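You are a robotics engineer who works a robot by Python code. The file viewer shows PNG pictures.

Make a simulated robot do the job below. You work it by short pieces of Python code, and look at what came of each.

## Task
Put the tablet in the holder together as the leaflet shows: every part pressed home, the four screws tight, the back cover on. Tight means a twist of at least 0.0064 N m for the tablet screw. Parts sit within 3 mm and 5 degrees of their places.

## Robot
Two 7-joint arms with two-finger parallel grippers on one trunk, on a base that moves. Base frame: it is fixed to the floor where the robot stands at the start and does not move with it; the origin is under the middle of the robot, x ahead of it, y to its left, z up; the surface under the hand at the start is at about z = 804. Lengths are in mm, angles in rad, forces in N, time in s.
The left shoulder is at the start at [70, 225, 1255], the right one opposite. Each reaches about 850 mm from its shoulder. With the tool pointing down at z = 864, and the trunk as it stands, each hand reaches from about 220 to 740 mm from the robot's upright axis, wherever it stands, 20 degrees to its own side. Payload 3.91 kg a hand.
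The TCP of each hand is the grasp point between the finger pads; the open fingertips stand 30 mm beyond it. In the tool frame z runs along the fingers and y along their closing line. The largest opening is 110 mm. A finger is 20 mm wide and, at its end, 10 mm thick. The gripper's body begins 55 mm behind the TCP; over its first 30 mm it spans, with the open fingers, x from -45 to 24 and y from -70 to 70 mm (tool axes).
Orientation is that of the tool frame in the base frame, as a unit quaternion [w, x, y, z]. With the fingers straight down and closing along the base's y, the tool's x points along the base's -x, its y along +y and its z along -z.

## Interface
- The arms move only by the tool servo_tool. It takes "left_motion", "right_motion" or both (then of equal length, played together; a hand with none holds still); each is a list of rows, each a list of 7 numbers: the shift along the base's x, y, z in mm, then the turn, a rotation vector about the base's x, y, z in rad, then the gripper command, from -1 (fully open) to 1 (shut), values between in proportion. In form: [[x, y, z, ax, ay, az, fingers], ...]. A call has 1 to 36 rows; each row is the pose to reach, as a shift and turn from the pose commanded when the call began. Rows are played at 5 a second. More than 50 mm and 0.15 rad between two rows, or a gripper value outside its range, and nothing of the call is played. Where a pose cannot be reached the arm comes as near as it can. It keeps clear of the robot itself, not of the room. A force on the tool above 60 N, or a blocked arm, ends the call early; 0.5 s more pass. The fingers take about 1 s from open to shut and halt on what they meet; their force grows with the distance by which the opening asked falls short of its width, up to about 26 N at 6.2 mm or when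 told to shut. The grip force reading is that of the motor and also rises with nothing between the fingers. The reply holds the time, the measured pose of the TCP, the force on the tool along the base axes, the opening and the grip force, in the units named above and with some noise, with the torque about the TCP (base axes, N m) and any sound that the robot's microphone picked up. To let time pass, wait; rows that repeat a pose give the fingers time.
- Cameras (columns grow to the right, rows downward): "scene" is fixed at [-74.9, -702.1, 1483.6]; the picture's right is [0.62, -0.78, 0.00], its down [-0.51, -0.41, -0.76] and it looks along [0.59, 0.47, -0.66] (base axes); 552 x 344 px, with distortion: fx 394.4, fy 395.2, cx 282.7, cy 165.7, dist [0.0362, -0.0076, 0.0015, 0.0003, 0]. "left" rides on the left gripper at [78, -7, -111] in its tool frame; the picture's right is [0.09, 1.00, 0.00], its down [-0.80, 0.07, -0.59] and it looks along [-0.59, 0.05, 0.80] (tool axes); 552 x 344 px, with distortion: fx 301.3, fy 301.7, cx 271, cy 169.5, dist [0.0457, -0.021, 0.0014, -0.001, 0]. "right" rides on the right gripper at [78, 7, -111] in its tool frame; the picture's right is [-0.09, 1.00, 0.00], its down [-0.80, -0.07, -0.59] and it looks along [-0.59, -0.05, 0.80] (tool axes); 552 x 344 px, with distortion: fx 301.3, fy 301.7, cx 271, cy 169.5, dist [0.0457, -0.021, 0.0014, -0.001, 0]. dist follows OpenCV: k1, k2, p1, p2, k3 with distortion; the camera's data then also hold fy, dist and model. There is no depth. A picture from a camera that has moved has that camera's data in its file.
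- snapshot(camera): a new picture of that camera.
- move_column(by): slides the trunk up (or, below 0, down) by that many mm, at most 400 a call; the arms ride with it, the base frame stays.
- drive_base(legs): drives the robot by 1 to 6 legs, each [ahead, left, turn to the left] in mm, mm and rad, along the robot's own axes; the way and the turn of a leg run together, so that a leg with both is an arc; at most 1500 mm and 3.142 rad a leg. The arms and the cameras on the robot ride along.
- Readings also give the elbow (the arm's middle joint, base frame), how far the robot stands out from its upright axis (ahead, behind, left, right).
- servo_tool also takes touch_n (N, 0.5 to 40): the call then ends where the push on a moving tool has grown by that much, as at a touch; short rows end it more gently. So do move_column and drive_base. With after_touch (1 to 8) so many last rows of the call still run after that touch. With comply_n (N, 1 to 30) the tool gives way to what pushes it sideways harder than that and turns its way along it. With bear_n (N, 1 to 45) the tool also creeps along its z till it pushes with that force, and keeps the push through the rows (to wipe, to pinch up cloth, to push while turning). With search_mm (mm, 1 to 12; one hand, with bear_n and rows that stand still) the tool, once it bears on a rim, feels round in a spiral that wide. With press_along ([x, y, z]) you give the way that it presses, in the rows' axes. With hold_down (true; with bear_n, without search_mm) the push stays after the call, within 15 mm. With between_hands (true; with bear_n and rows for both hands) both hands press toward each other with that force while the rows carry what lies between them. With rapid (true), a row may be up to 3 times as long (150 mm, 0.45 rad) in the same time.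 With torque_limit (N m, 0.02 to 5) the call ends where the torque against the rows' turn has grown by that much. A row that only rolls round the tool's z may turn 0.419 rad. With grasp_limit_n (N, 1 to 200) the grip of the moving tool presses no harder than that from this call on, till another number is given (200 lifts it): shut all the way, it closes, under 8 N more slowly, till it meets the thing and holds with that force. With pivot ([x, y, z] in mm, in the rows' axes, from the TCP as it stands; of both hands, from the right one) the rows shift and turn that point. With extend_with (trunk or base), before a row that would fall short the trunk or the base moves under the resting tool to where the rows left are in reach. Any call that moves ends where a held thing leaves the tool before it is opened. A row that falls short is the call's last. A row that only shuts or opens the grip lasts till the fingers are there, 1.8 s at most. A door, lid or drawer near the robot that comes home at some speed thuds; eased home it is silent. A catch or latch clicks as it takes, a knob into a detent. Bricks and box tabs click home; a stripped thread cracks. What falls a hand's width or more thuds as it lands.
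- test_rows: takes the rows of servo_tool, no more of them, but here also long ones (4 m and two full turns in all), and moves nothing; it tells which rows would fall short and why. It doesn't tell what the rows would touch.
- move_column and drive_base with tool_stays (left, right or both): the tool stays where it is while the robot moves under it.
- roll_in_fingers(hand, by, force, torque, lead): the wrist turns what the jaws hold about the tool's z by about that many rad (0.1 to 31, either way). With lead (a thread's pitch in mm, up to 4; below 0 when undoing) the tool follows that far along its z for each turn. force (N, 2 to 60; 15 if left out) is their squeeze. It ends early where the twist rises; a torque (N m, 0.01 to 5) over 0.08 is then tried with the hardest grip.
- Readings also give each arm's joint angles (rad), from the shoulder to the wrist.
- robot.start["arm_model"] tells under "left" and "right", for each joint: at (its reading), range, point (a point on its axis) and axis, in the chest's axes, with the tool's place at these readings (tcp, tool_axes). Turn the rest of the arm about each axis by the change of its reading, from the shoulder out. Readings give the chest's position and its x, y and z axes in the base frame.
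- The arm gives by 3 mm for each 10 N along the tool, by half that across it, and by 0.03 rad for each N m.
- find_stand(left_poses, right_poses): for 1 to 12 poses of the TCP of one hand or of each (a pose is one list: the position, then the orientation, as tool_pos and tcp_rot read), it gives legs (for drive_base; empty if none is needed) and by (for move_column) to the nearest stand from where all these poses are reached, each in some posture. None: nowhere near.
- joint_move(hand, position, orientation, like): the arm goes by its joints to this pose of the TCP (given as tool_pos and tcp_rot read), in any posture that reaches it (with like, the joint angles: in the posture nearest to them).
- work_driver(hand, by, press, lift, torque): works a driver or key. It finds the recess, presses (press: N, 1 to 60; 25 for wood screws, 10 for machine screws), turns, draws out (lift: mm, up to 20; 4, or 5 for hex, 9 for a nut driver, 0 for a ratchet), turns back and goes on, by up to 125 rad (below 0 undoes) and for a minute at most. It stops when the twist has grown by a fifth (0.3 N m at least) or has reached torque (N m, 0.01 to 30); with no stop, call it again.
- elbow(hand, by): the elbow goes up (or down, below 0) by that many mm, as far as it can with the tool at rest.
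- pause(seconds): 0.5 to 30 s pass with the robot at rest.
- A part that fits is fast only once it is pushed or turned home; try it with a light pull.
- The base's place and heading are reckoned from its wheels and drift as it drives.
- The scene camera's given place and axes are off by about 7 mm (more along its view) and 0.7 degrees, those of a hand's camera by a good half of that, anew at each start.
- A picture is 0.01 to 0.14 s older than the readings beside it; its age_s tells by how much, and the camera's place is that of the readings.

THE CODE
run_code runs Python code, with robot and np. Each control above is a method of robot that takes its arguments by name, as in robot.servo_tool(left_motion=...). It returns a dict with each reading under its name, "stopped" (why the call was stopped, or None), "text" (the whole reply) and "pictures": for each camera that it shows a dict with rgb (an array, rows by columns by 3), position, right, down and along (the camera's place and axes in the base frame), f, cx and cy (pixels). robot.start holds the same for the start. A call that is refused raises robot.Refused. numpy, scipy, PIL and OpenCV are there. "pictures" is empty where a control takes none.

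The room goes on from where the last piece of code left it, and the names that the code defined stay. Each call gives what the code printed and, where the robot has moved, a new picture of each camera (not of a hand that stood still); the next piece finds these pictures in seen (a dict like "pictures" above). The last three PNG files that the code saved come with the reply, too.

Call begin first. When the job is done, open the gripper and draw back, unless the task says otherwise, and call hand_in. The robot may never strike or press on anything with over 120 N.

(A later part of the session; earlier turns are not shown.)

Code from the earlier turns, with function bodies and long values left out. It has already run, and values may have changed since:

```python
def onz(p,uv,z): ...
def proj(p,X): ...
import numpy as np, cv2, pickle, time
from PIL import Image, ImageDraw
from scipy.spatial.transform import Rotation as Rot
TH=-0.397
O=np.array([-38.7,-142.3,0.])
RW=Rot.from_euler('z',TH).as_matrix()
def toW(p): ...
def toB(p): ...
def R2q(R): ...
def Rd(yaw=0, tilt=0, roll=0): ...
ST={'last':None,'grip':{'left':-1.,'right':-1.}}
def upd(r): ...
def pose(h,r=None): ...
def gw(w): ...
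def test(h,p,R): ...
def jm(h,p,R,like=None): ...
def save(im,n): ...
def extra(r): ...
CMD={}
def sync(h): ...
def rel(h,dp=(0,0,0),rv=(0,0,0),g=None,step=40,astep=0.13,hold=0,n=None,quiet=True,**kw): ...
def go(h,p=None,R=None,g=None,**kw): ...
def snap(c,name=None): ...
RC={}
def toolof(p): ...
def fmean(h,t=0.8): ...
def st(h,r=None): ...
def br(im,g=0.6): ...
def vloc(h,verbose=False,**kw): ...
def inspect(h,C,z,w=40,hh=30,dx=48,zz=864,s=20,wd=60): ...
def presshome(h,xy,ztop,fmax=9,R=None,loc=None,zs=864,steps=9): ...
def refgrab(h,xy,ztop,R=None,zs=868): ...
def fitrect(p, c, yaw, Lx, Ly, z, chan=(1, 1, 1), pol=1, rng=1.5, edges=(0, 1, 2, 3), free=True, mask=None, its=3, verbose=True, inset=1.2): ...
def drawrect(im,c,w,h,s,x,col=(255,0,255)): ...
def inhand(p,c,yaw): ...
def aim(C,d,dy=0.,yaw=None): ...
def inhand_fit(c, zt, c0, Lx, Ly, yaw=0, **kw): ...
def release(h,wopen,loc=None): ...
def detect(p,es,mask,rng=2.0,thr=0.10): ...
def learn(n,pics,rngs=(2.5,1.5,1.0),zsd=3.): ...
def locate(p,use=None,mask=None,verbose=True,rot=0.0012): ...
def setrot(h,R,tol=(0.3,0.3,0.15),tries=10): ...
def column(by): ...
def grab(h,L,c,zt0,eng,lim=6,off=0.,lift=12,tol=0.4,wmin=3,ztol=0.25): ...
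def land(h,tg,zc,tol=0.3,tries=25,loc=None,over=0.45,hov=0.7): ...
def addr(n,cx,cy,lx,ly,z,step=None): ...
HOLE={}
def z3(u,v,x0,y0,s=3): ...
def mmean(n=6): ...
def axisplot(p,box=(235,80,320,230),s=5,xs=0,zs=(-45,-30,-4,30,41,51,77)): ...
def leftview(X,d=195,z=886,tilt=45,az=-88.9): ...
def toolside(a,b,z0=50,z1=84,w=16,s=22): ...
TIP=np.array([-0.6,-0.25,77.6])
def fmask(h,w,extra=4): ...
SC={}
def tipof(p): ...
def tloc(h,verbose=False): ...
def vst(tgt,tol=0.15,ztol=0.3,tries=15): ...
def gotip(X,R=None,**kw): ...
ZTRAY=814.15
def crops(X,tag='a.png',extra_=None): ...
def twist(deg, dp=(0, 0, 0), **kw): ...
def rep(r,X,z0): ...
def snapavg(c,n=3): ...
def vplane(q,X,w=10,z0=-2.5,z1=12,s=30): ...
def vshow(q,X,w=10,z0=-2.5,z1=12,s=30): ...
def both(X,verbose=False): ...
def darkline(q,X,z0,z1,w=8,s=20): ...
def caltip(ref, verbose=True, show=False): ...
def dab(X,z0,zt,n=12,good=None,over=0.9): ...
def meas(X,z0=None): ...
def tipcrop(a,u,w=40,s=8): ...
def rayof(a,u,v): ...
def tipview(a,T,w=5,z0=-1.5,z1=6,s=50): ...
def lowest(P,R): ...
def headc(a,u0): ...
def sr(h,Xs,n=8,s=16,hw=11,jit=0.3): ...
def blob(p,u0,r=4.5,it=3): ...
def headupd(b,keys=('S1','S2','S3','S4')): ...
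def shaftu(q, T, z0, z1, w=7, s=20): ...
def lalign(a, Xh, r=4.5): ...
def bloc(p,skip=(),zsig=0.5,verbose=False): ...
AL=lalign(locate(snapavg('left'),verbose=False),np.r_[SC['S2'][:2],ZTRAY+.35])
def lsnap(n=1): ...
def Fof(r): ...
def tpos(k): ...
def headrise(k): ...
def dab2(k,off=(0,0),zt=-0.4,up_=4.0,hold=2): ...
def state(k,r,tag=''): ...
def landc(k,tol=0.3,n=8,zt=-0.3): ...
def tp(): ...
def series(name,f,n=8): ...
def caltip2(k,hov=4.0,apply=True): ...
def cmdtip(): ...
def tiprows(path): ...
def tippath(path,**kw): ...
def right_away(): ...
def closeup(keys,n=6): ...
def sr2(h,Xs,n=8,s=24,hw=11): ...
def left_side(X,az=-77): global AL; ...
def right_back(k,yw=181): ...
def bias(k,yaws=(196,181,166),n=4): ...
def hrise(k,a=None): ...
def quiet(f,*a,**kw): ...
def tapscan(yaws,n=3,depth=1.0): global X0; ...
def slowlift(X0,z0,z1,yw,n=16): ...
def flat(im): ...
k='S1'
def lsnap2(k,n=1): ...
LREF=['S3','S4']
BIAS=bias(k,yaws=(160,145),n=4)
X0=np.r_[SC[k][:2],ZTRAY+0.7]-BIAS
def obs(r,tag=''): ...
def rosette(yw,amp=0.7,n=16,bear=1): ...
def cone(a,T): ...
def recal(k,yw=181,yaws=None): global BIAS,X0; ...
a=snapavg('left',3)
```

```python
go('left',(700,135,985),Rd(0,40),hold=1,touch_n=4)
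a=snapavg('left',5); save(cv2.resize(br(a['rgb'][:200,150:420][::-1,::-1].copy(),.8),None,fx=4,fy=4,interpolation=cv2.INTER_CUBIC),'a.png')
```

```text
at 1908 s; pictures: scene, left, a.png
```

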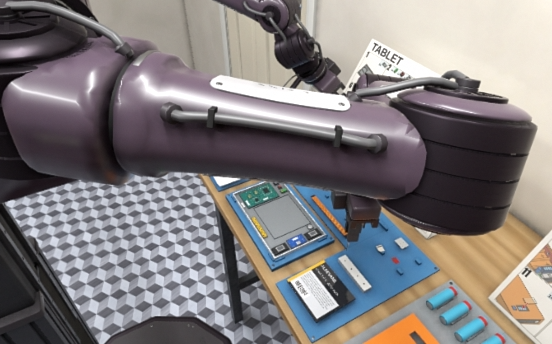

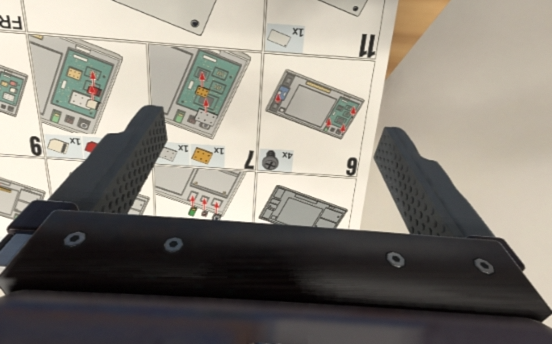

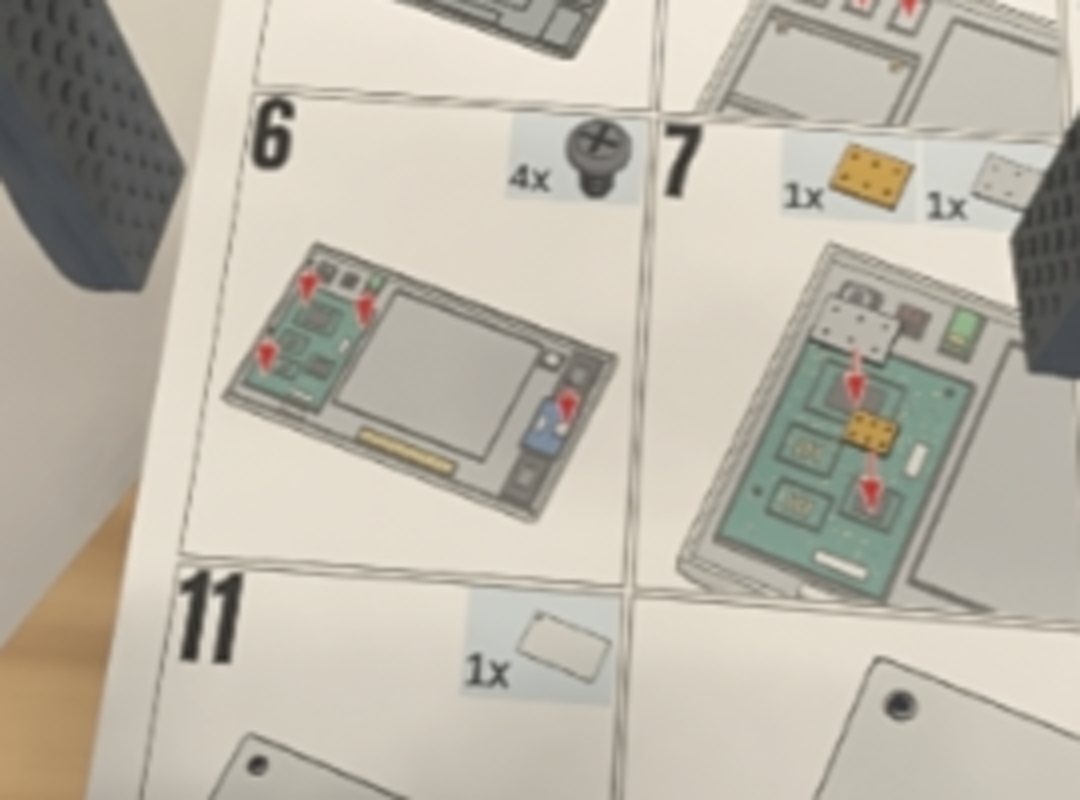

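```python
go('left',(600,100,1000),Rd(0,25)); go('left',(540,-60,960),Rd(-77,47))
k='S3'; LREF=['S1','S4']; left_side(SC[k])
def straighten(dx,dy=0,spot=(552,-200),zs=805.0):
    gotip(np.r_[spot,zs+14],Rd(181)); gotip(np.r_[spot,zs+2],Rd(181),hold=1)
    r=rel('right',(0,0,-4),touch_n=3); print(Fof(r)); r=rel('right',(0,0,-1.0),hold=2); print(Fof(r))
    r=rel('right',(-dx,-dy,0),n=8,hold=3); print(Fof(r)); rel('right',(0,0,14))
straighten(4.3); TIP[0]=-0.5
sync('right'); gotip(np.r_[SC[k][:2],ZTRAY+10],Rd(181),hold=1); caltip2(k); caltip2(k)
```

```text
locate nx,ny 16 0 med 0.025 e [ 1.58 -0.22  0.26] [ 0.01 -0.01 -0.01] tcp [ 526.82 -159.19  863.82] vs cmd [-0.17 -0.5   0.43]
   >> stopped in row 1 (right hand): the force on the tool changed by as much as was asked; the commanded pose now lies on the row's line, as far along as the tool got
right t 1917.3 p [ 555.9 -200.9  879.9] ypr [-178.9   -0.1    0.1] F [-0.5 -0.6  1. ] M [0.04 0.03 0.02] w 11.1 gf 25.6 q5,7 -1.031 -0.702
[-0.49 -0.64  1.  ]
[ 1.03 -1.12  2.57]
[ 3.22 -1.5   2.31]
  right -0.87 18 left 2.66 32 TIP [-3.05  0.43] head [ 530.27 -212.35]
  right 0.61 62 left -0.03 77 TIP [-3.16 -0.18] head [ 530.27 -212.35]
at 1924 s; pictures: scene, right, left
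```

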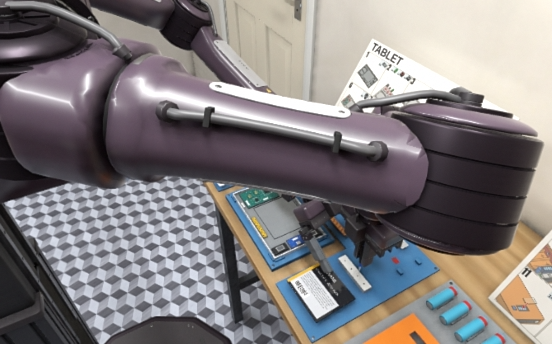

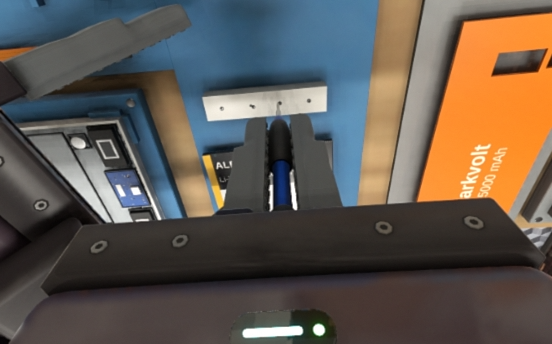

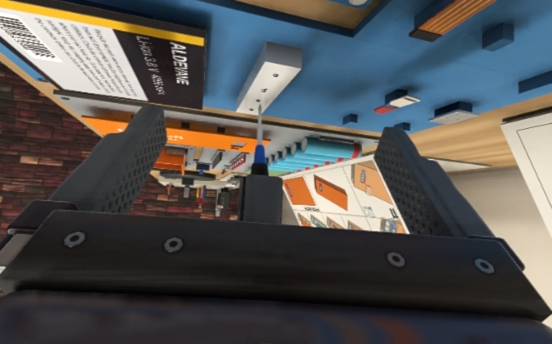

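```python
def straighten(dx,dy=0,spot=(552,-200),zs=805.0,N=6):
    gotip(np.r_[spot,zs+14],Rd(181)); gotip(np.r_[spot,zs+1],Rd(181),hold=1)
    r=rel('right',(0,0,-1.2-0.3*N),n=3,hold=2); print(Fof(r))
    r=rel('right',(-dx,-dy,0),n=8,hold=3); print(Fof(r))
    for i in range(3): print(fmean('right',1.5))
    rel('right',(0,0,14))
straighten(3.6); TIP[0]=-1.2
gotip(np.r_[SC[k][:2],ZTRAY+10],Rd(181),hold=1); caltip2(k); caltip2(k)
```

```text
[-0.3  -0.67  4.71]
[ 3.42 -1.34  4.08]
[ 3.27 -1.07  4.03]
[ 2.82 -1.29  3.83]
[ 2.6  -1.24  4.05]
  right -0.15 23 left 1.91 62 TIP [-3.14 -0.1 ] head [ 530.3  -212.34]
  right 0.11 62 left -0.07 69 TIP [-3.09 -0.21] head [ 530.3  -212.34]
at 1937 s; pictures: scene
```

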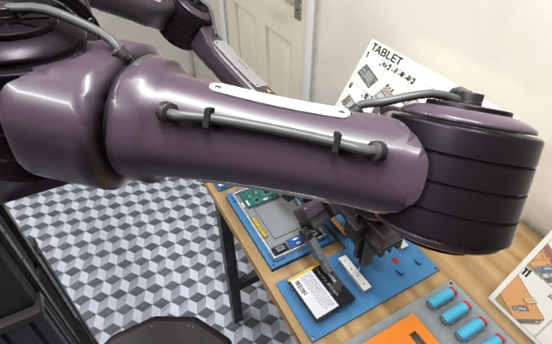

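```python
def RD(yw):
    a=np.r_[TIP[:2],57.]; a/=np.linalg.norm(a); v=np.cross(a,[0,0,1.]); return Rd(yw)@Rot.from_rotvec(v*np.arcsin(np.linalg.norm(v))/max(np.linalg.norm(v),1e-9)).as_matrix()
def tiprows(path):
    p0,R0=CMD['right']; rows=[]
    for T,yw in path:
        R=RD(yw); P=np.array(T,float)-R@TIP
        rows.append([*map(float,RW@(P-p0)),*map(float,RW@Rot.from_matrix(R@R0.T).as_rotvec()),1.0])
    return rows,P,R
def bias(k,yaws=(196,181,166),n=4):
    E=[]
    for yw in yaws:
        for i in range(n):
            gotip(np.r_[SC[k][:2],ZTRAY+4.5+i%2],RD(yw),hold=1); T=tipof(quiet(bloc,snap('right'),skip=(k,))); e=T-cmdtip(); E.append(e)
    print('  bias',np.mean(E,0),np.std(E,0)); return np.mean(E,0)
def recal(k,yw=181,yaws=None,n=6):
    global X0,BIAS
    gotip(np.r_[SC[k][:2],ZTRAY+8],RD(yw),hold=1); caltip2(k); BIAS=bias(k,yaws=yaws or (yw,),n=n); X0=np.r_[SC[k][:2],ZTRAY+0.7]-BIAS
gotip(np.r_[SC[k][:2],ZTRAY+8],RD(181),hold=1); setrot('right',RD(181))
recal(k,yaws=(159,),n=8)
def firmtap(yw,depth=2.2):
    gotip(X0+[0,0,3],RD(yw),hold=1)
    r=tippath([(X0+[0,0,z],yw) for z in [1.5,0.6,0,-0.6]+list(np.linspace(-1.2,-depth,3))+[-depth]*4]); t,F=obs(r,'firm %d'%yw)
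    tippath([(X0+[0,0,z],yw) for z in np.linspace(-depth+.7,4.5,9)]); hr=hrise(k); print('     head',hr); return t,F,hr
for yw in (159,159,154,164):
    t,F,hr=firmtap(yw); X0=X0-np.r_[0.25*t[:2],0]
    if hr[1]>0.6 or hr[2]<2 or np.hypot(*t[:2])>1.0: break
save(crops(np.r_[SC[k][:2],ZTRAY+3]),'b.png')
```

```text
rot err [-0.02  0.17 -0.11] tries 0
  right -0.04 44 left 0.54 68 TIP [-3.63 -0.2 ] head [ 530.1  -212.32]
  bias [ 1.33  0.74 -2.09] [0.33 0.31 0.13]
  firm 159 t  0.44 -0.54 -0.62 r 0.70 zsum 1.34 lat 0.57 F [0.2 0.3 1.2] chest 1332.8
     head [0.07 0.03 4.34]
  firm 159 t  0.00  0.33 -0.56 r 0.33 zsum 1.32 lat 0.55 F [ 0.5 -0.3  1.4] chest 1334.5
     head [0.1  0.03 4.26]
  firm 154 t -0.32 -0.23 -0.51 r 0.39 zsum 1.36 lat 0.61 F [-0.4  0.6  0.2] chest 1334.5
     head [0.09 0.02 4.33]
  firm 164 t  0.25 -0.11 -0.52 r 0.27 zsum 1.38 lat 0.60 F [0.3 0.3 0.6] chest 1334.5
     head [0.11 0.06 4.18]
at 1965 s; pictures: scene, right, b.png
```

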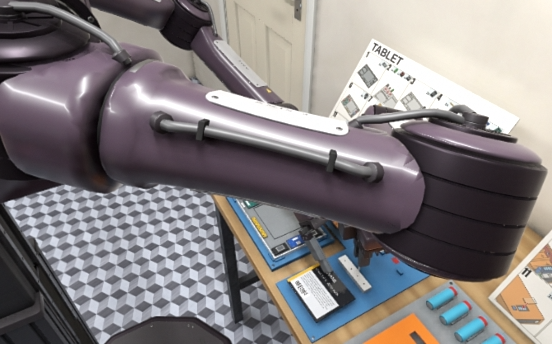

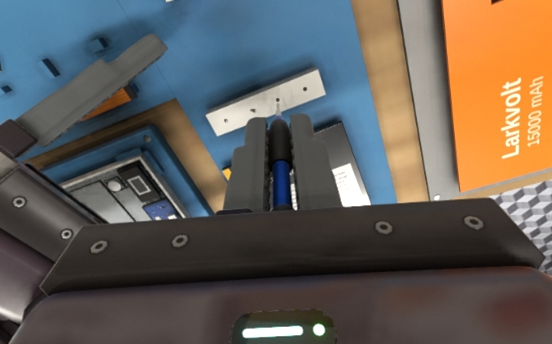

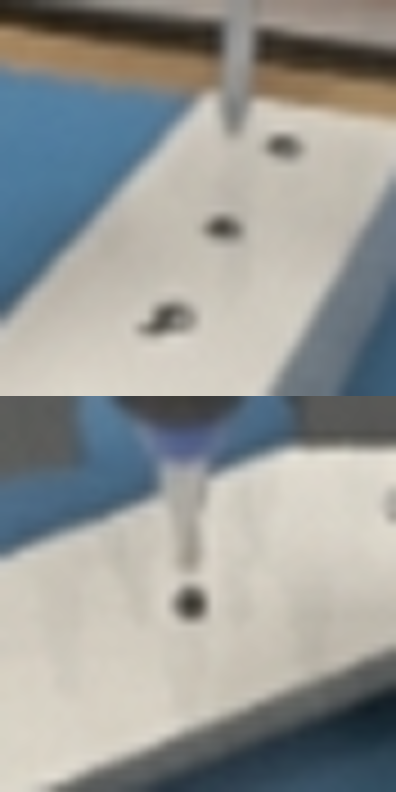

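```python
TIP[2]=74.65
recal(k,yaws=(159,),n=8); caltip2(k); X0=np.r_[SC[k][:2],ZTRAY+0.7]-BIAS
for yw in (159,159,154,164,169,149):
    t,F,hr=firmtap(yw); X0=X0-np.r_[0.25*t[:2],0.12*(7-F[2])]
    if hr[1]>0.6 or hr[2]<2 or np.hypot(*t[:2])>1.0: break
save(crops(np.r_[SC[k][:2],ZTRAY+3]),'b.png')
```

```text
right -0.01 47 left 0.09 78 TIP [-3.72 -0.19] head [ 530.12 -212.26]
  bias [ 1.22  0.7  -1.91] [0.31 0.38 0.13]
  right -0.01 40 left 0.06 73 TIP [-3.79 -0.18] head [ 530.06 -212.26]
  firm 159 t  0.45  0.26  0.67 r 0.52 zsum 1.46 lat 0.82 F [-0.8  0.1  5.2] chest 1338.4
     head [0.14 0.05 4.38]
  firm 159 t  0.39  0.11  0.80 r 0.40 zsum 1.45 lat 0.73 F [-0.6 -0.1  5.1] chest 1338.2
     head [0.08 0.06 4.68]
  firm 154 t  0.10  0.28  0.77 r 0.30 zsum 1.35 lat 0.66 F [-0.5 -0.3  5.3] chest 1331.9
     head [0.14 0.05 4.22]
  firm 164 t -0.06 -0.06  0.85 r 0.09 zsum 1.34 lat 0.82 F [-1.2 -0.6  7.6] chest 1331.9
     head [0.15 0.11 4.27]
  firm 169 t  0.11  0.27  0.93 r 0.29 zsum 1.29 lat 0.57 F [ 0.2 -0.9  7.5] chest 1332.2
     head [0.24 0.1  4.19]
  firm 149 t  0.20  0.12  0.37 r 0.23 zsum 1.40 lat 0.61 F [-0.8 -0.3  6.5] chest 1331.7
     head [0.2  0.05 4.5 ]
at 2004 s; pictures: scene, right, b.png
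```

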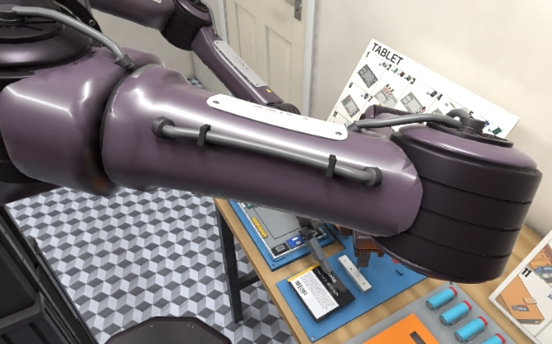

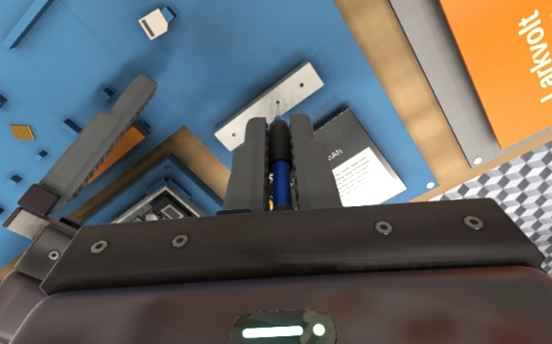

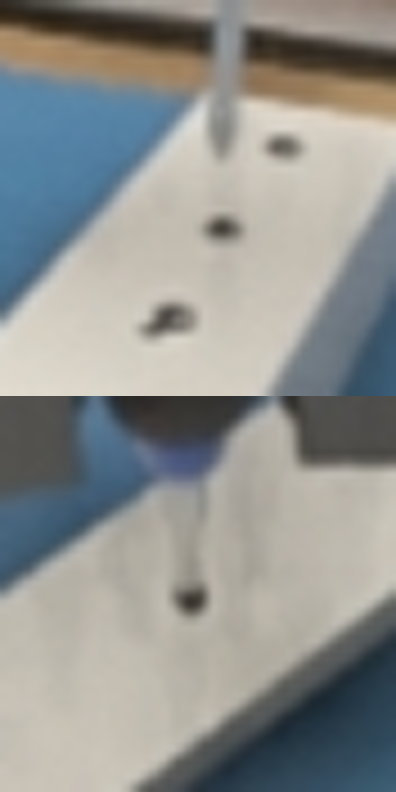

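```python
rel('right',(0,0,60)); gotip(np.array([520,-400,950.]),Rd(181))
go('left',(520,-120,900),Rd(-88.9,20)); 
for y in (-172,-192,-212,-232):
    for tl in (0,10):
        print(y,tl,quiet(test,'left',(530,y-6,844),Rd(-88.9,tl))['text'])
for kk,v in RC.items(): print(kk,v if not isinstance(v,dict) else {a:b for a,b in v.items()})
```

```text
-172 0 left hand would fall short: row 3 (row 3: the arm would meet the robot's body; short by 26.0 mm and 0.105 rad; no clear posture reaches the last pose from here; it does with the base 0.0 mm ahead and -100.0 to the left; it does with the tool turned by [-0.244, -0.105, 0.0] rad about the base axes; with extend_with the robot looks for a place from which the rows are in reach)
-172 10 left hand would fall short: row 3 (row 3: the arm would meet the robot's body; short by 7.0 mm and 0.017 rad; the last pose is in reach with the trunk moved by -50.0 mm; with extend_with the robot looks for a place from which the rows are in reach)
-192 0 left hand would fall short: row 2, 3 (row 2: the arm would meet the robot's body; short by 7.0 mm and 0.017 rad; no clear posture reaches the last pose from here; it does with the base 0.0 mm ahead and -100.0 to the left; it does with the tool turned by [-0.489, -0.209, 0.0] rad about the base axes; with extend_with the robot looks for a place from which the rows are in reach)
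-192 10 left hand would fall short: row 3 (row 3: the arm would meet the robot's body; short by 20.0 mm and 0.035 rad; the last pose is in reach with the trunk moved by -100.0 mm; with extend_with the robot looks for a place from which the rows are in reach)
-212 0 left hand would fall short: row 2, 3 (row 2: the arm would meet the robot's body; short by 13.0 mm and 0.035 rad; no clear posture reaches the last pose from here; it does with the base 0.0 mm ahead and -100.0 to the left; it does with the tool turned by [-0.489, -0.209, 0.0] rad about the base axes; with extend_with the robot looks for a place from which the rows are in reach)
-212 10 left hand would fall short: row 3 (row 3: the arm would meet the robot's body; short by 34.0 mm and 0.052 rad; no clear posture reaches the last pose from here; it does with the base 0.0 mm ahead and -100.0 to the left; it does with the tool turned by [-0.244, -0.105, 0.035] rad about the base axes; with extend_with the robot looks for a place from which the rows are in reach)
-232 0 left hand would fall short: row 3, 4 (row 3: the arm would meet the robot's body; short by 33.0 mm and 0.087 rad; no clear posture reaches the last pose from here; it does with the base 0.0 mm ahead and -100.0 to the left and the trunk moved by -150.0; it does with the tool turned by [-0.489, -0.209, 0.0] rad about the base axes; with extend_with the robot looks for a place from which the rows are in reach)
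-232 10 left hand would fall short: row 3, 4 (row 3: the arm would meet the robot's body; short by 16.0 mm and 0.017 rad; no clear posture reaches the last pose from here; it does with the base 0.0 mm ahead and -100.0 to the left; it does with the tool turned by [-0.471, -0.209, 0.07] rad about the base axes; with extend_with the robot looks for a place from which the rows are in reach)
rcam [41.07 52.7  82.87 94.52 -0.04]
fcam [43.57 52.2  67.45 76.1  -0.02]
jack [42.08 57.73 51.51 60.18 -0.01]
main [-48.67  32.83  46.1   97.49   0.56]
bat [-37.58  53.73 -59.54  41.76   0.02]
ant [-56.55 -46.84 -46.58  16.84   0.05]
vib [ 40.1   51.73 -74.5  -62.83  -0.02]
spk1 [ 23.16  56.79 -98.41 -78.78  -0.01]
blue [-18.7   18.9  -99.33 -75.8    0.61]
spk2 [-56.51 -22.93 -98.38 -78.76   0.02]
wall [ -62.28   62.43 -105.61  103.76    5.12]
blueo [-19.08  19.28 -99.73 -75.35   1.37]
maino [-49.04  33.21  45.57  97.84   1.4 ]
bato [-38.18  54.31 -60.11  42.29   0.34]
spk1w [ 31.85  48.03 -94.24 -83.01   4.38]
spk2w [-47.83 -31.64 -94.19 -82.92   4.41]
anty [-55.78 -47.62 -45.81  16.04   1.87]
cflex [-6.03  6.06 50.76 54.91  2.8 ]
cdisp [-44.85 -40.72  52.87  68.98   2.82]
cblue [ -6.02   6.11 -83.71 -79.48   2.78]
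chip1 [ 7.01 19.01 68.6  84.73  2.52]
chip2 [-23.87 -15.84  55.17  64.54   2.51]
sim [-16.5   -3.2   74.56  90.88   2.59]
sd [-34.82 -22.63  70.64  86.86   2.6 ]
sh1o [ 2.8  23.18 63.54 89.85  3.07]
sh2o [-27.08 -12.78  51.71  68.04   3.1 ]
cfr [-57.1  -52.9   52.65  68.75   2.1 ]
tray [  52.99   70.84 -247.33 -163.49   -1.38]
at 2008 s; pictures: scene, right, left
```

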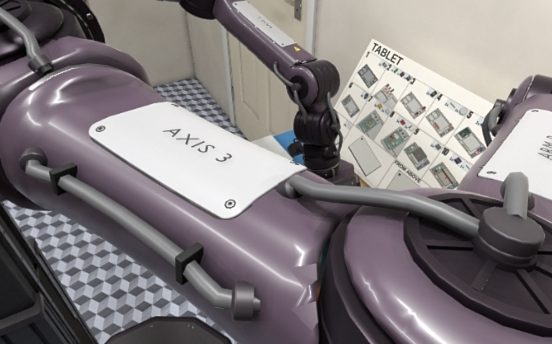

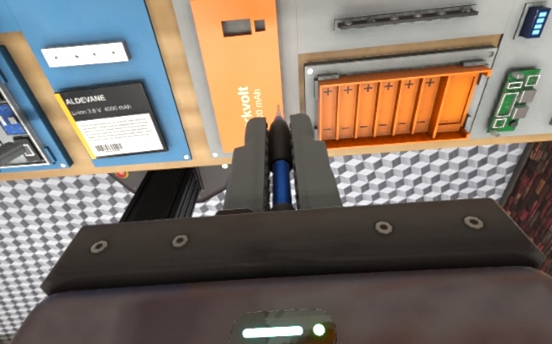

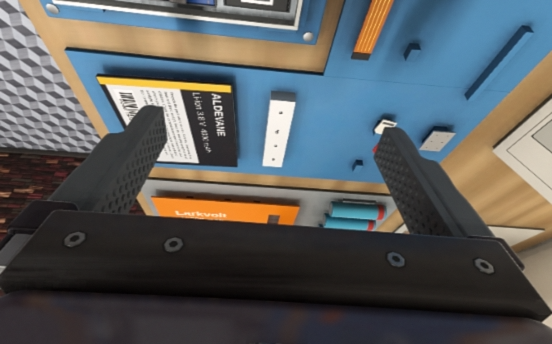

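```python
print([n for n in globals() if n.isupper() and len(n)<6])
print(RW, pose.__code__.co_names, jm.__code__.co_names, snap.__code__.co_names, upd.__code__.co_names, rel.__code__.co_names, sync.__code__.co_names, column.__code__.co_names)
print(HOLE)
```

```text
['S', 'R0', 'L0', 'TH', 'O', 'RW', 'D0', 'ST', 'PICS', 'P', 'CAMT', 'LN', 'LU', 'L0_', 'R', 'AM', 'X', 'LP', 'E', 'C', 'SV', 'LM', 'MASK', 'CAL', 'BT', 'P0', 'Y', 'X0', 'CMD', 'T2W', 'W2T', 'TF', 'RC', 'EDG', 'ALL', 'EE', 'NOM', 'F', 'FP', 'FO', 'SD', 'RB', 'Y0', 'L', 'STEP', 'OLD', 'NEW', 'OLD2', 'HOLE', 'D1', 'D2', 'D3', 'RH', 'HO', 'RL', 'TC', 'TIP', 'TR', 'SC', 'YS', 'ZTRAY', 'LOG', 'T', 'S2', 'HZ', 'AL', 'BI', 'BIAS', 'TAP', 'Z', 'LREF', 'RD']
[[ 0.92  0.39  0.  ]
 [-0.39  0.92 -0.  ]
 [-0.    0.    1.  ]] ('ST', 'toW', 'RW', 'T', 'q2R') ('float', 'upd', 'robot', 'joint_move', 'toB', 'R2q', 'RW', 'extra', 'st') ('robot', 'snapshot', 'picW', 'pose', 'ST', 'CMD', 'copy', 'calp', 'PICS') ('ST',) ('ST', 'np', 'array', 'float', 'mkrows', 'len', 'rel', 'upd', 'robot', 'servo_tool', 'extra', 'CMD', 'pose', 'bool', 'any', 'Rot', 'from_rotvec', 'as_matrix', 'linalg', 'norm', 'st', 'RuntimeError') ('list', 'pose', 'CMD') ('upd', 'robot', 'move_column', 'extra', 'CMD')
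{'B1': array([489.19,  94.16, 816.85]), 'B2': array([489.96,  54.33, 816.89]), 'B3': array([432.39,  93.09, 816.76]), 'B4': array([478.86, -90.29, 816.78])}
at 2008 s; pictures: none, as the robot has not moved
```

```python
print(O,TH,toB([0,0,0]),toW([28.2,-169.4,0]))
def BP(p,R): return [*map(float,toB(np.array(p,float))),*map(float,R2q(RW@R))]
LPs=[BP((530,-178,844),Rd(-88.9)),BP((530,-238,844),Rd(-88.9)),BP((432,88,850),Rd(-88.9)),BP((479,-90,850),Rd(-88.9))]
RPs=[BP((432,93,894),Rd(y)) for y in (90,270)]+[BP((489,94,894),Rd(180)),BP((479,-90,894),Rd(180))]
print(robot.find_stand(left_poses=LPs)['text']); print(robot.find_stand(left_poses=LPs,right_poses=RPs)['text']); print(robot.find_stand(right_poses=RPs)['text'])
print(robot.find_stand(left_poses=LPs[:1],right_poses=RPs)['text'])
```

```text
[ -38.7 -142.3    0. ] -0.397 [ -38.7 -142.3    0. ] [72.18  0.87  0.  ]
legs: [[75.0, -75.0, 0.0]]
by: -100.0
legs: [[225.0, -375.0, 0.0], [0.0, 0.0, 1.047]]
by: -300.0
legs: [[0.0, 75.0, 0.0]]
by: 0.0
legs: [[150.0, 0.0, 0.0]]
by: -100.0
at 2008 s; pictures: scene
```

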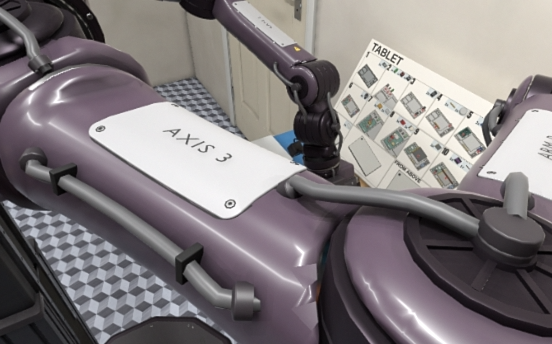

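```python
go('left',(520,-40,1010),Rd(-88.9,0)); gotip(np.array([480,-300,1010.]),Rd(150))
column(-90); r=ST['last']; print(toW(r['right_elbow']),toW(r['left_elbow']),r['trunk travel left (down, up)'])
def drive(dx,dy,dth=0):
    r=robot.drive_base(legs=[[float(dx),float(dy),float(dth)]]); upd(r); extra(r); sync('left'); sync('right'); print(r['robot x, y, heading'],toW([*r['robot x, y, heading'][:2],0])); return r
r=drive(0,-130); print(toW(r['right_elbow'])); st('left'); st('right')
p=locate(snap('left'),verbose=True)
for y in (-172,-232): print(y,quiet(test,'left',(530,y-6,844),Rd(-88.9))['text'])
print(quiet(test,'left',(432,88,850),Rd(-88.9))['text'])
```

```text
[ 273.12 -490.55 1302.9 ] [ 439.3   228.53 1266.3 ] [-740.0, 200.0]
[-24.2, -290.8, -0.399] [  70.79 -131.34    0.  ]
[ 271.64 -619.45 1304.  ]
left t 2015.1 p [ 520.8 -169.1  920.1] ypr [-89.   -0.2   0.1] F [ 0.  -0.1 -0.6] M [-0.03  0.04 -0.03] w 110.1 gf 0.0 q5,7 -1.292 1.442
right t 2015.1 p [ 485.  -430.7  994.9] ypr [149.9   0.2  -0.2] F [-0.1 -0.2  0.2] M [ 0.   -0.03  0.05] w 11.1 gf 26.2 q5,7 -1.408 -0.176
  locate nx,ny 16 6 med 0.032 e [ 0.43 -0.2  -0.12] [-0.   -0.   -0.01] tcp [ 520.21 -169.49  920.61] vs cmd [-0.58 -0.4   0.51]
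-172 every row is in reach
-232 every row is in reach
every row is in reach
at 2015 s; pictures: scene, right, left
```

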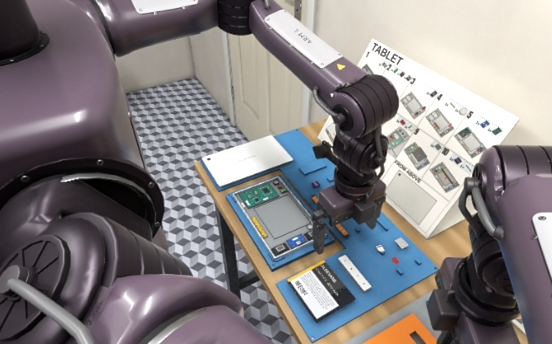

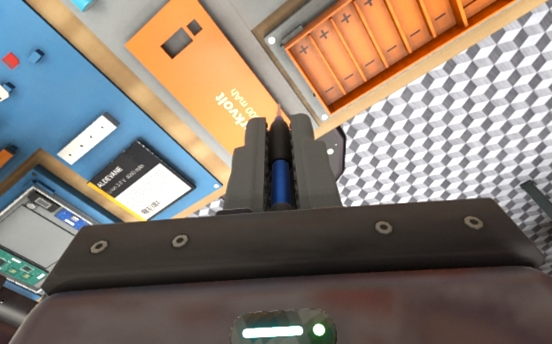

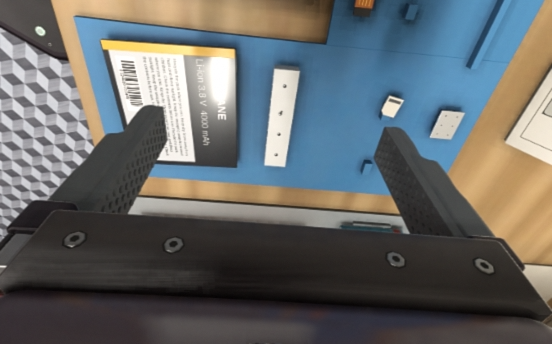

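```python
h='left'; RL0=Rd(-88.9)
print(gw(1.5),gw(0),gw(110))
for w in (7,2,7,1.5,7,1.0,7,0.5,7):
    r=rel(h,(0,0,0),g=gw(w),hold=5); ws=[robot.pause(seconds=0.5)['left_grip_width'] for i in range(3)]; print(w,r['left_grip_width'],ws,r['left_grip_force'])
k='S1'; go(h,(SC[k][0],SC[k][1]-4,850),RL0,hold=1); setrot(h,RL0,tol=(0.2,0.2,0.3))
p,t=vloc(h,verbose=True)
def slit(p,X,w=26,s=14):
    u=proj(p,X).round().astype(int); im=br(p['rgb'][u[1]-w:u[1]+w,u[0]-w:u[0]+w].copy(),.7); I=Image.fromarray(cv2.resize(im,None,fx=s,fy=s,interpolation=cv2.INTER_CUBIC)); d=ImageDraw.Draw(I)
    def mk(P,c):
        v=(proj(p,P)-u+w+.5)*s; d.line([(v[0]-4,v[1]),(v[0]+4,v[1])],fill=c); d.line([(v[0],v[1]-4),(v[0],v[1]+4)],fill=c)
    t,R=toolof(p); mk(X,(255,0,0))
    for x in (10,5,0,-5): mk(t+R@[x,0,30],(0,255,0))
    return np.array(I)
save(slit(p,SC[k]),'a.png')
```

```text
0.9727272727272728 1.0 -1.0
7 7.3 [7.3, 7.3, 7.3] 0.1
2 0.0 [0.0, 0.0, 0.0] 18.4
7 8.2 [8.2, 8.2, 8.2] 0.2
1.5 0.0 [0.0, 0.0, 0.0] 20.8
7 8.0 [8.0, 8.0, 8.0] 0.0
1.0 0.0 [0.0, 0.0, 0.0] 21.0
7 7.9 [7.9, 7.9, 7.9] 0.0
0.5 0.2 [0.2, 0.2, 0.2] 20.7
7 8.0 [8.0, 8.0, 8.0] 0.0
  rot err [-0.11  0.08  0.11] tries 0
locate: too few
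at 2047 s; pictures: scene, left, a.png
```

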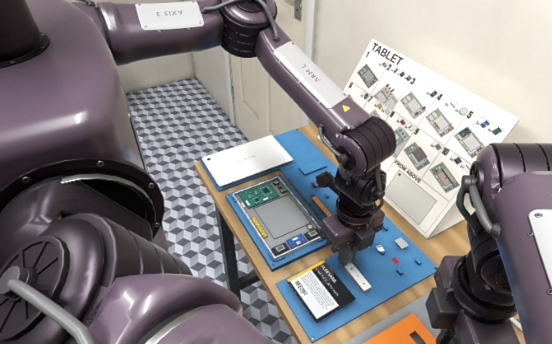

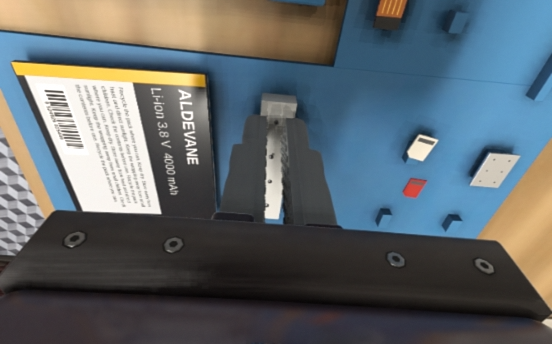

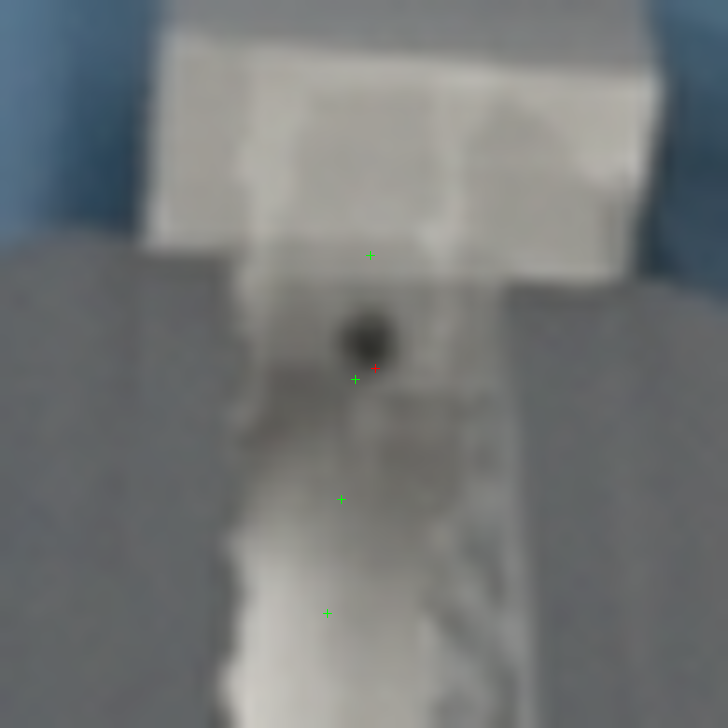

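```python
rel(h,(0,0,10))
for w in (5.5,5,4,3,2.6,2.3):
    rel(h,(0,0,0),g=gw(10),hold=4); r=rel(h,(0,0,0),g=gw(w),hold=5); print(w,r['left_grip_width'],r['left_grip_force'])
for lim in (1,2,4):
    rel(h,(0,0,0),g=gw(7),hold=4,grasp_limit_n=200); r=rel(h,(0,0,0),g=1,hold=0,grasp_limit_n=lim); o=[(r['t'],r['left_grip_width'],r['left_grip_force'])]
    for i in range(4): r=robot.pause(seconds=0.5); o.append((r['t'],r['left_grip_width'],r['left_grip_force']))
    print(lim,o)
rel(h,(0,0,0),g=gw(7),hold=4,grasp_limit_n=200)
```

```text
5.5 5.1 0.0
5 5.2 0.0
4 4.3 0.1
3 2.2 0.2
2.6 2.9 0.0
2.3 2.8 0.1
1 [(2070.4, 3.6, 0.1), (2070.9, 2.4, 1.0), (2071.4, 0.0, 20.4), (2071.9, 0.0, 20.1), (2072.4, 0.0, 20.3)]
2 [(2074.4, 0.0, 0.1), (2075.0, 0.0, 0.0), (2075.5, 0.0, 0.0), (2076.0, 0.0, 0.0), (2076.5, 0.0, 0.0)]
4 [(2079.4, 0.1, 5.6), (2079.9, 0.1, 4.9), (2080.5, 0.1, 4.9), (2081.0, 0.1, 4.9), (2081.5, 0.1, 5.0)]
at 2083 s; pictures: scene, left
```

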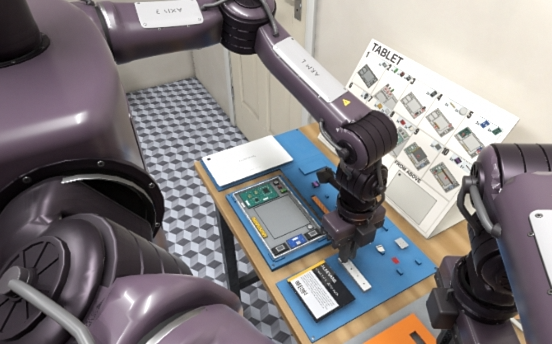

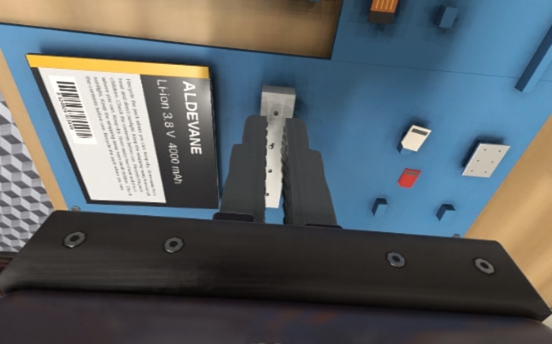

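```python
def FofH(h,r): return RW.T@np.array(r.get(h+'_mean force',r[h+'_contact_force']))
def blob2(p,u0,r=3.6,it=4):
    g=p['rgb'].astype(float).mean(2); x0,y0=np.round(u0).astype(int); G=cv2.GaussianBlur(g,(0,0),1.3)-cv2.GaussianBlur(g,(0,0),3.5); W_=G[y0-5:y0+6,x0-4:x0+5]; j=np.unravel_index(W_.argmin(),W_.shape); u=np.array([x0-4+j[1],y0-5+j[0]],float)
    for i in range(it):
        x0,y0=np.round(u).astype(int); yy,xx=np.mgrid[y0-7:y0+8,x0-7:x0+8]; G=g[y0-7:y0+8,x0-7:x0+8]; rr=np.hypot(xx-u[0],yy-u[1]); bg=np.percentile(G[(rr>r)&(rr<r+1.5)],30); w=np.maximum(bg*0.9-G,0)*np.clip(r+.5-rr,0,1)
        u=np.array([(w*xx).sum(),(w*yy).sum()])/max(w.sum(),1e-6)
    return u,w.sum()/bg
def onzp(p,u,z): return onz(p,u[0],u[1],z) if onz.__code__.co_argcount>3 else onz(p,u,z)
def headtool(k,down=False,p=None):
    p=p or snapavg(h,2); t,R=toolof(p); u,m=blob2(p,proj(p,np.r_[SC[k][:2],ZTRAY+.4])); Xs=onzp(p,u,(t[2]-30+.4) if down else ZTRAY+.4); return R.T@(Xs-t),p,Xs
go(h,(SC[k][0],SC[k][1]-4,847),RL0,hold=1)
for i in range(2):
    q,p,Xs=headtool(k); print(q); rel(h,RL0@np.r_[q[0]-4,q[1],0],hold=1)
for i in range(8):
    r=rel(h,(0,0,-0.7),hold=2); F=FofH(h,r); print(pose(h,r)[0],F)
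    if F[2]>1.2: break
q,p,Xs=headtool(k,True); print(q); save(slit(p,Xs),'a.png')
```

```text
[ 3.88  0.16 32.1 ]
[ 3.87 -0.32 32.1 ]
[ 527.59 -175.24  846.3 ] [-0.26 -0.09  0.32]
[ 529.04 -174.3   844.6 ] [ 0.17 -0.03  0.43]
[ 527.37 -174.46  844.7 ] [0.17 0.24 0.06]
[ 527.73 -175.07  842.9 ] [ 0.17 -0.34  0.37]
[ 527.96 -175.08  842.9 ] [-1.24 -0.99  1.94]
[ 4.23  0.22 29.59]
at 2088 s; pictures: scene, left, a.png
```

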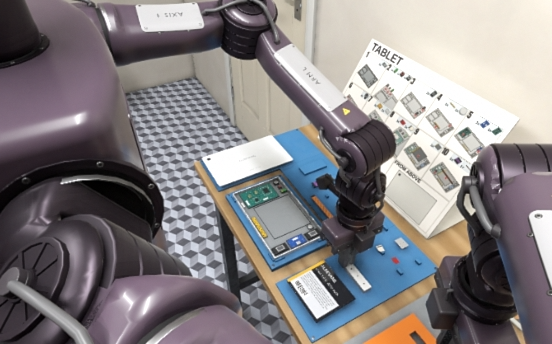

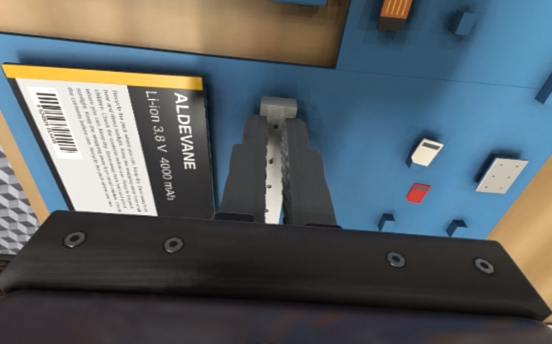

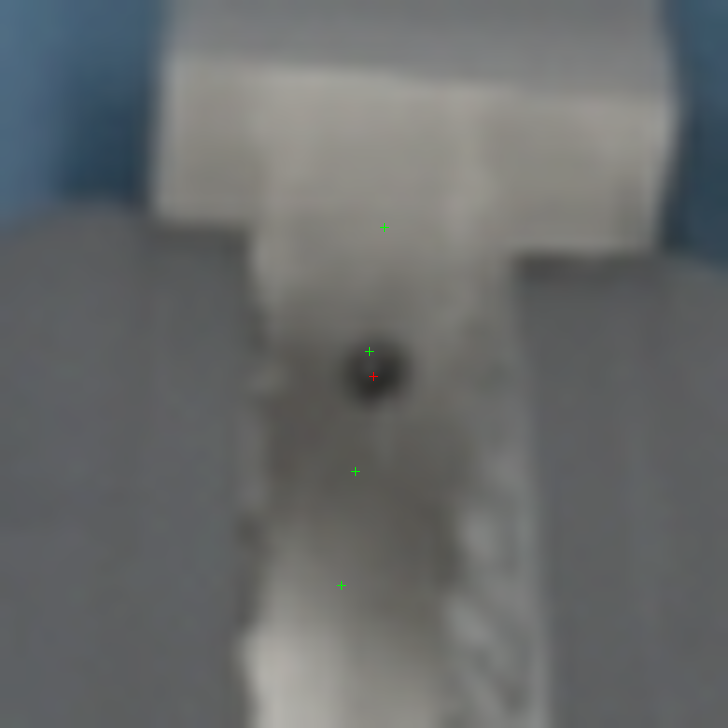

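```python
r=rel(h,(0,0,0),g=gw(2.25),hold=5); st(h,r); print(FofH(h,r))
p=snapavg(h,3); t,R=toolof(p); i1=slit(p,t+R@[4,0,30],w=20)
r=rel(h,(0,0,2.0),n=3,hold=2); st(h,r); p=snapavg(h,3); t,R=toolof(p); i2=slit(p,t+R@[4,0,30],w=20)
save(np.hstack([i1,i2]),'a.png')
```

```text
left t 2090.3 p [ 529.3 -175.   843. ] ypr [-89.1   0.2   0. ] F [2.  0.9 2.6] M [ 0.02 -0.03 -0.04] w 2.7 gf 2.9 q5,7 -1.127 1.398
[ 0.06 -0.15  2.36]
   >> stopped in row 5 (left hand): the held thing left the tool; the commanded pose is now the measured one
left t 2091.9 p [ 526.9 -174.8  846.6] ypr [-89.1   0.2   0. ] F [-0.5 -0.  -0.6] M [ 0.02 -0.    0.02] w 1.3 gf 0.1 q5,7 -1.129 1.4
left t 2091.9 p [ 526.9 -174.8  846.6] ypr [-89.1   0.2   0. ] F [-0.5 -0.  -0.6] M [ 0.02 -0.    0.02] w 1.3 gf 0.1 q5,7 -1.129 1.4
at 2092 s; pictures: scene, left, a.png
```

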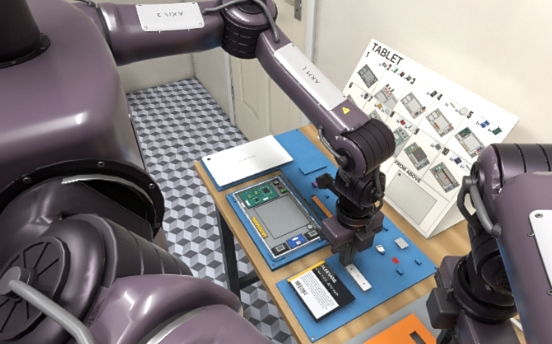

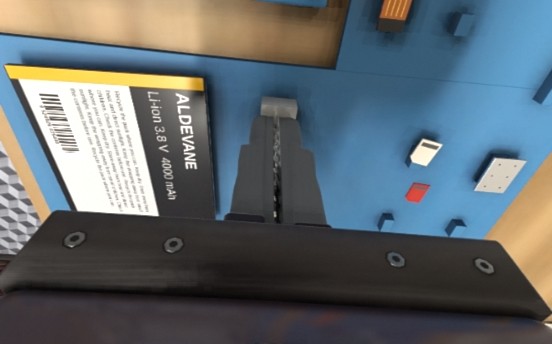

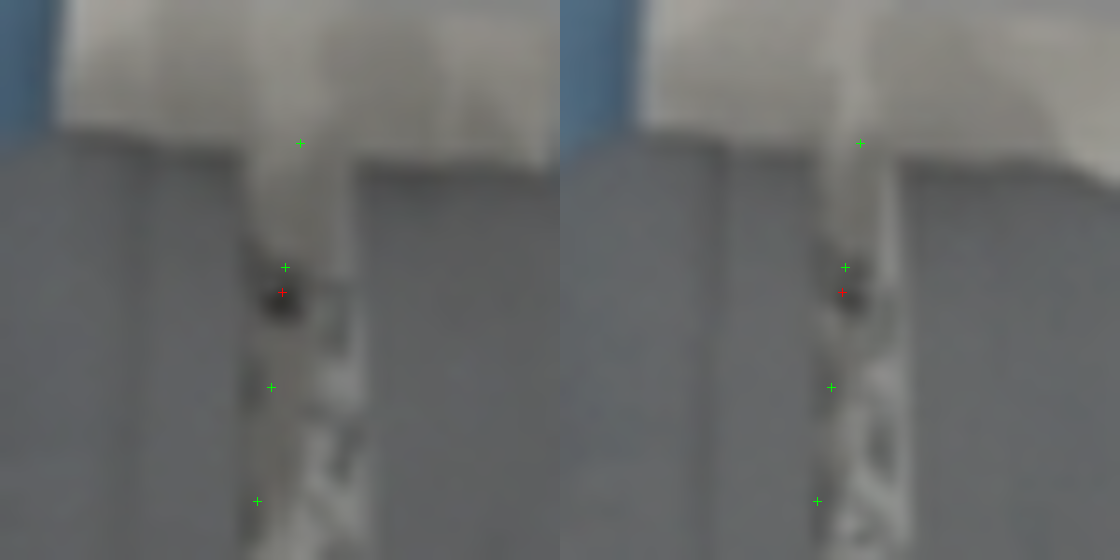

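```python
def landtray(k,xo=4,F0=1.5,w=7):
    rel(h,(0,0,1.0),g=gw(w),hold=4,grasp_limit_n=200)
    for j in range(6):
        q,p,Xs=headtool(k); rel(h,RL0@np.r_[q[0]-xo,q[1],0]*0.8+[0,0,ZL+1.0-CMD[h][0][2]],hold=1)
        q,p,Xs=headtool(k); r=rel(h,RL0@np.r_[q[0]-xo,q[1],0]*0.5+[0,0,ZL-0.3*F0-CMD[h][0][2]],hold=2); F=FofH(h,r)
        for i in range(4):
            if F[2]>0.6*F0: break
            r=rel(h,(0,0,-0.6),hold=2); F=FofH(h,r)
        q,p,Xs=headtool(k,True); print('  landed',q[:2],F,CMD[h][0][2])
        if abs(q[1])<0.35 and abs(q[0]-xo)<1.0: return q
        rel(h,(0,0,1.6),hold=1)
    return q
ZL=843.3
q=landtray(k); p=snapavg(h,3); t,R=toolof(p); i0=slit(p,t+R@[4,0,30],w=16)
r=rel(h,(0,0,0),g=1,hold=5,grasp_limit_n=5); st(h,r); print(FofH(h,r)); r=robot.pause(seconds=1); upd(r); st(h,r)
p=snapavg(h,3); t,R=toolof(p); i1=slit(p,t+R@[4,0,30],w=16)
save(np.hstack([i0,i1]),'a.png')
```

```text
landed [ 3.99 -0.04] [-1.62  1.26  6.04] 842.8499999999999
left t 2095.7 p [ 529.  -176.   844.1] ypr [-89.   -0.1  -0.1] F [1.  0.3 7. ] M [0.02 0.01 0.01] w 1.9 gf 13.4 q5,7 -1.131 1.395
[0.21 0.94 6.88]
left t 2096.7 p [ 529.  -176.   844.1] ypr [-89.   -0.1  -0.1] F [ 1.7 -0.2  7.4] M [0. 0. 0.] w 1.9 gf 13.5 q5,7 -1.131 1.395
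at 2097 s; pictures: scene, a.png
```

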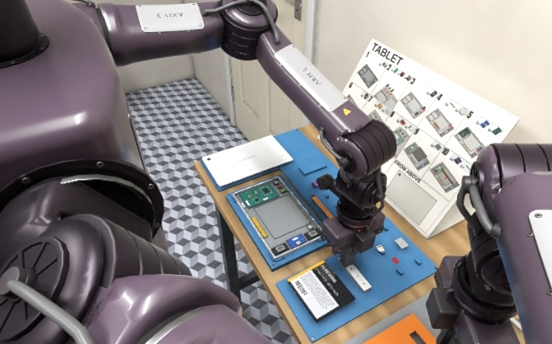

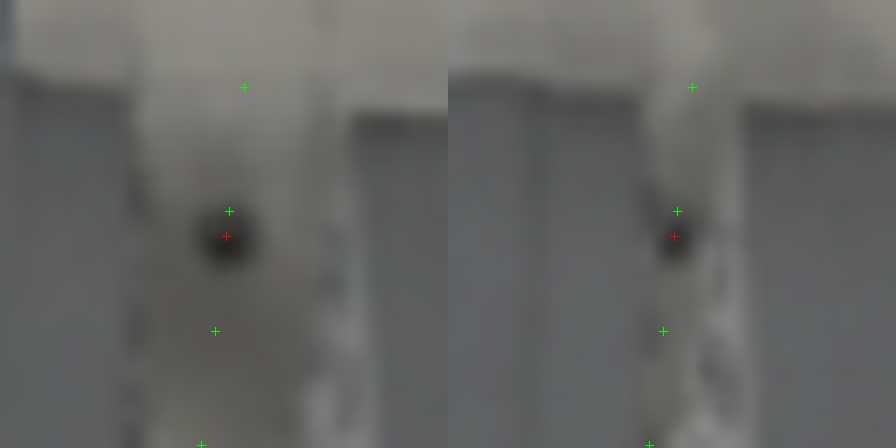

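```python
r=rel(h,(0,0,3.6),n=6,hold=3); st(h,r); p=snapavg(h,3); t,R=toolof(p); i2=slit(p,t+R@[4,0,30],w=16)
save(np.hstack([i1,i2]),'a.png')
```

```text
left t 2098.6 p [ 528.8 -174.4  844.7] ypr [-89.   -0.2  -0. ] F [ 2.1 -0.1  0. ] M [-0.   -0.08 -0.01] w 1.9 gf 13.0 q5,7 -1.134 1.398
at 2099 s; pictures: scene, a.png
```

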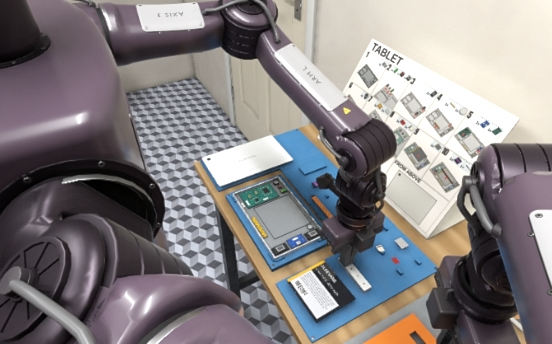

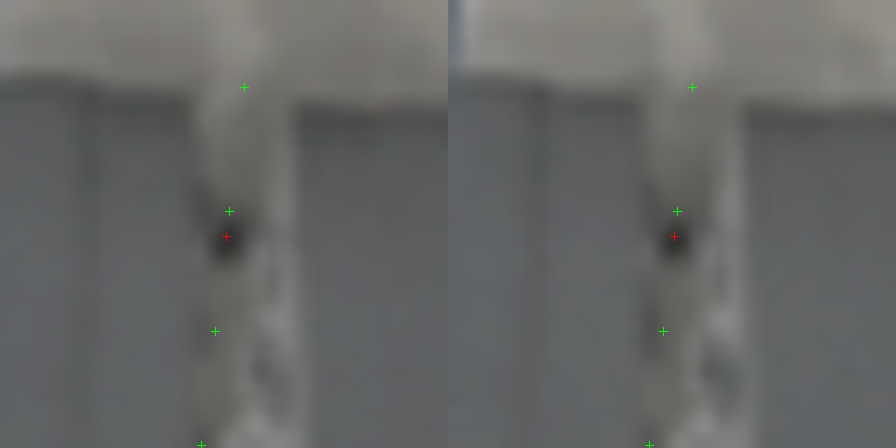

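```python
r=rel(h,(-0.2,0,3.0),n=6,hold=2); st(h,r)
r=rel(h,(0,0,12.0),n=4,hold=2); st(h,r); p=snapavg(h,3); t,R=toolof(p); i2=slit(p,t+R@[4,0,30],w=24)
save(i2,'a.png')
```

```text
>> stopped in row 5 (left hand): the held thing left the tool; the commanded pose is now the measured one
left t 2099.9 p [ 527.5 -175.9  845.4] ypr [-89.   -0.1  -0.2] F [ 0.5  0.  -0.2] M [-0.01 -0.02 -0.04] w 0.0 gf 2.8 q5,7 -1.138 1.4
left t 2099.9 p [ 527.5 -175.9  845.4] ypr [-89.   -0.1  -0.2] F [ 0.5  0.  -0.2] M [-0.01 -0.02 -0.04] w 0.0 gf 2.8 q5,7 -1.138 1.4
left t 2101.1 p [ 526.9 -175.   857.7] ypr [-89.   -0.1  -0.2] F [-0.5  0.7 -0.4] M [0.01 0.   0.01] w 0.0 gf 3.6 q5,7 -1.157 1.407
at 2101 s; pictures: scene, left, a.png
```

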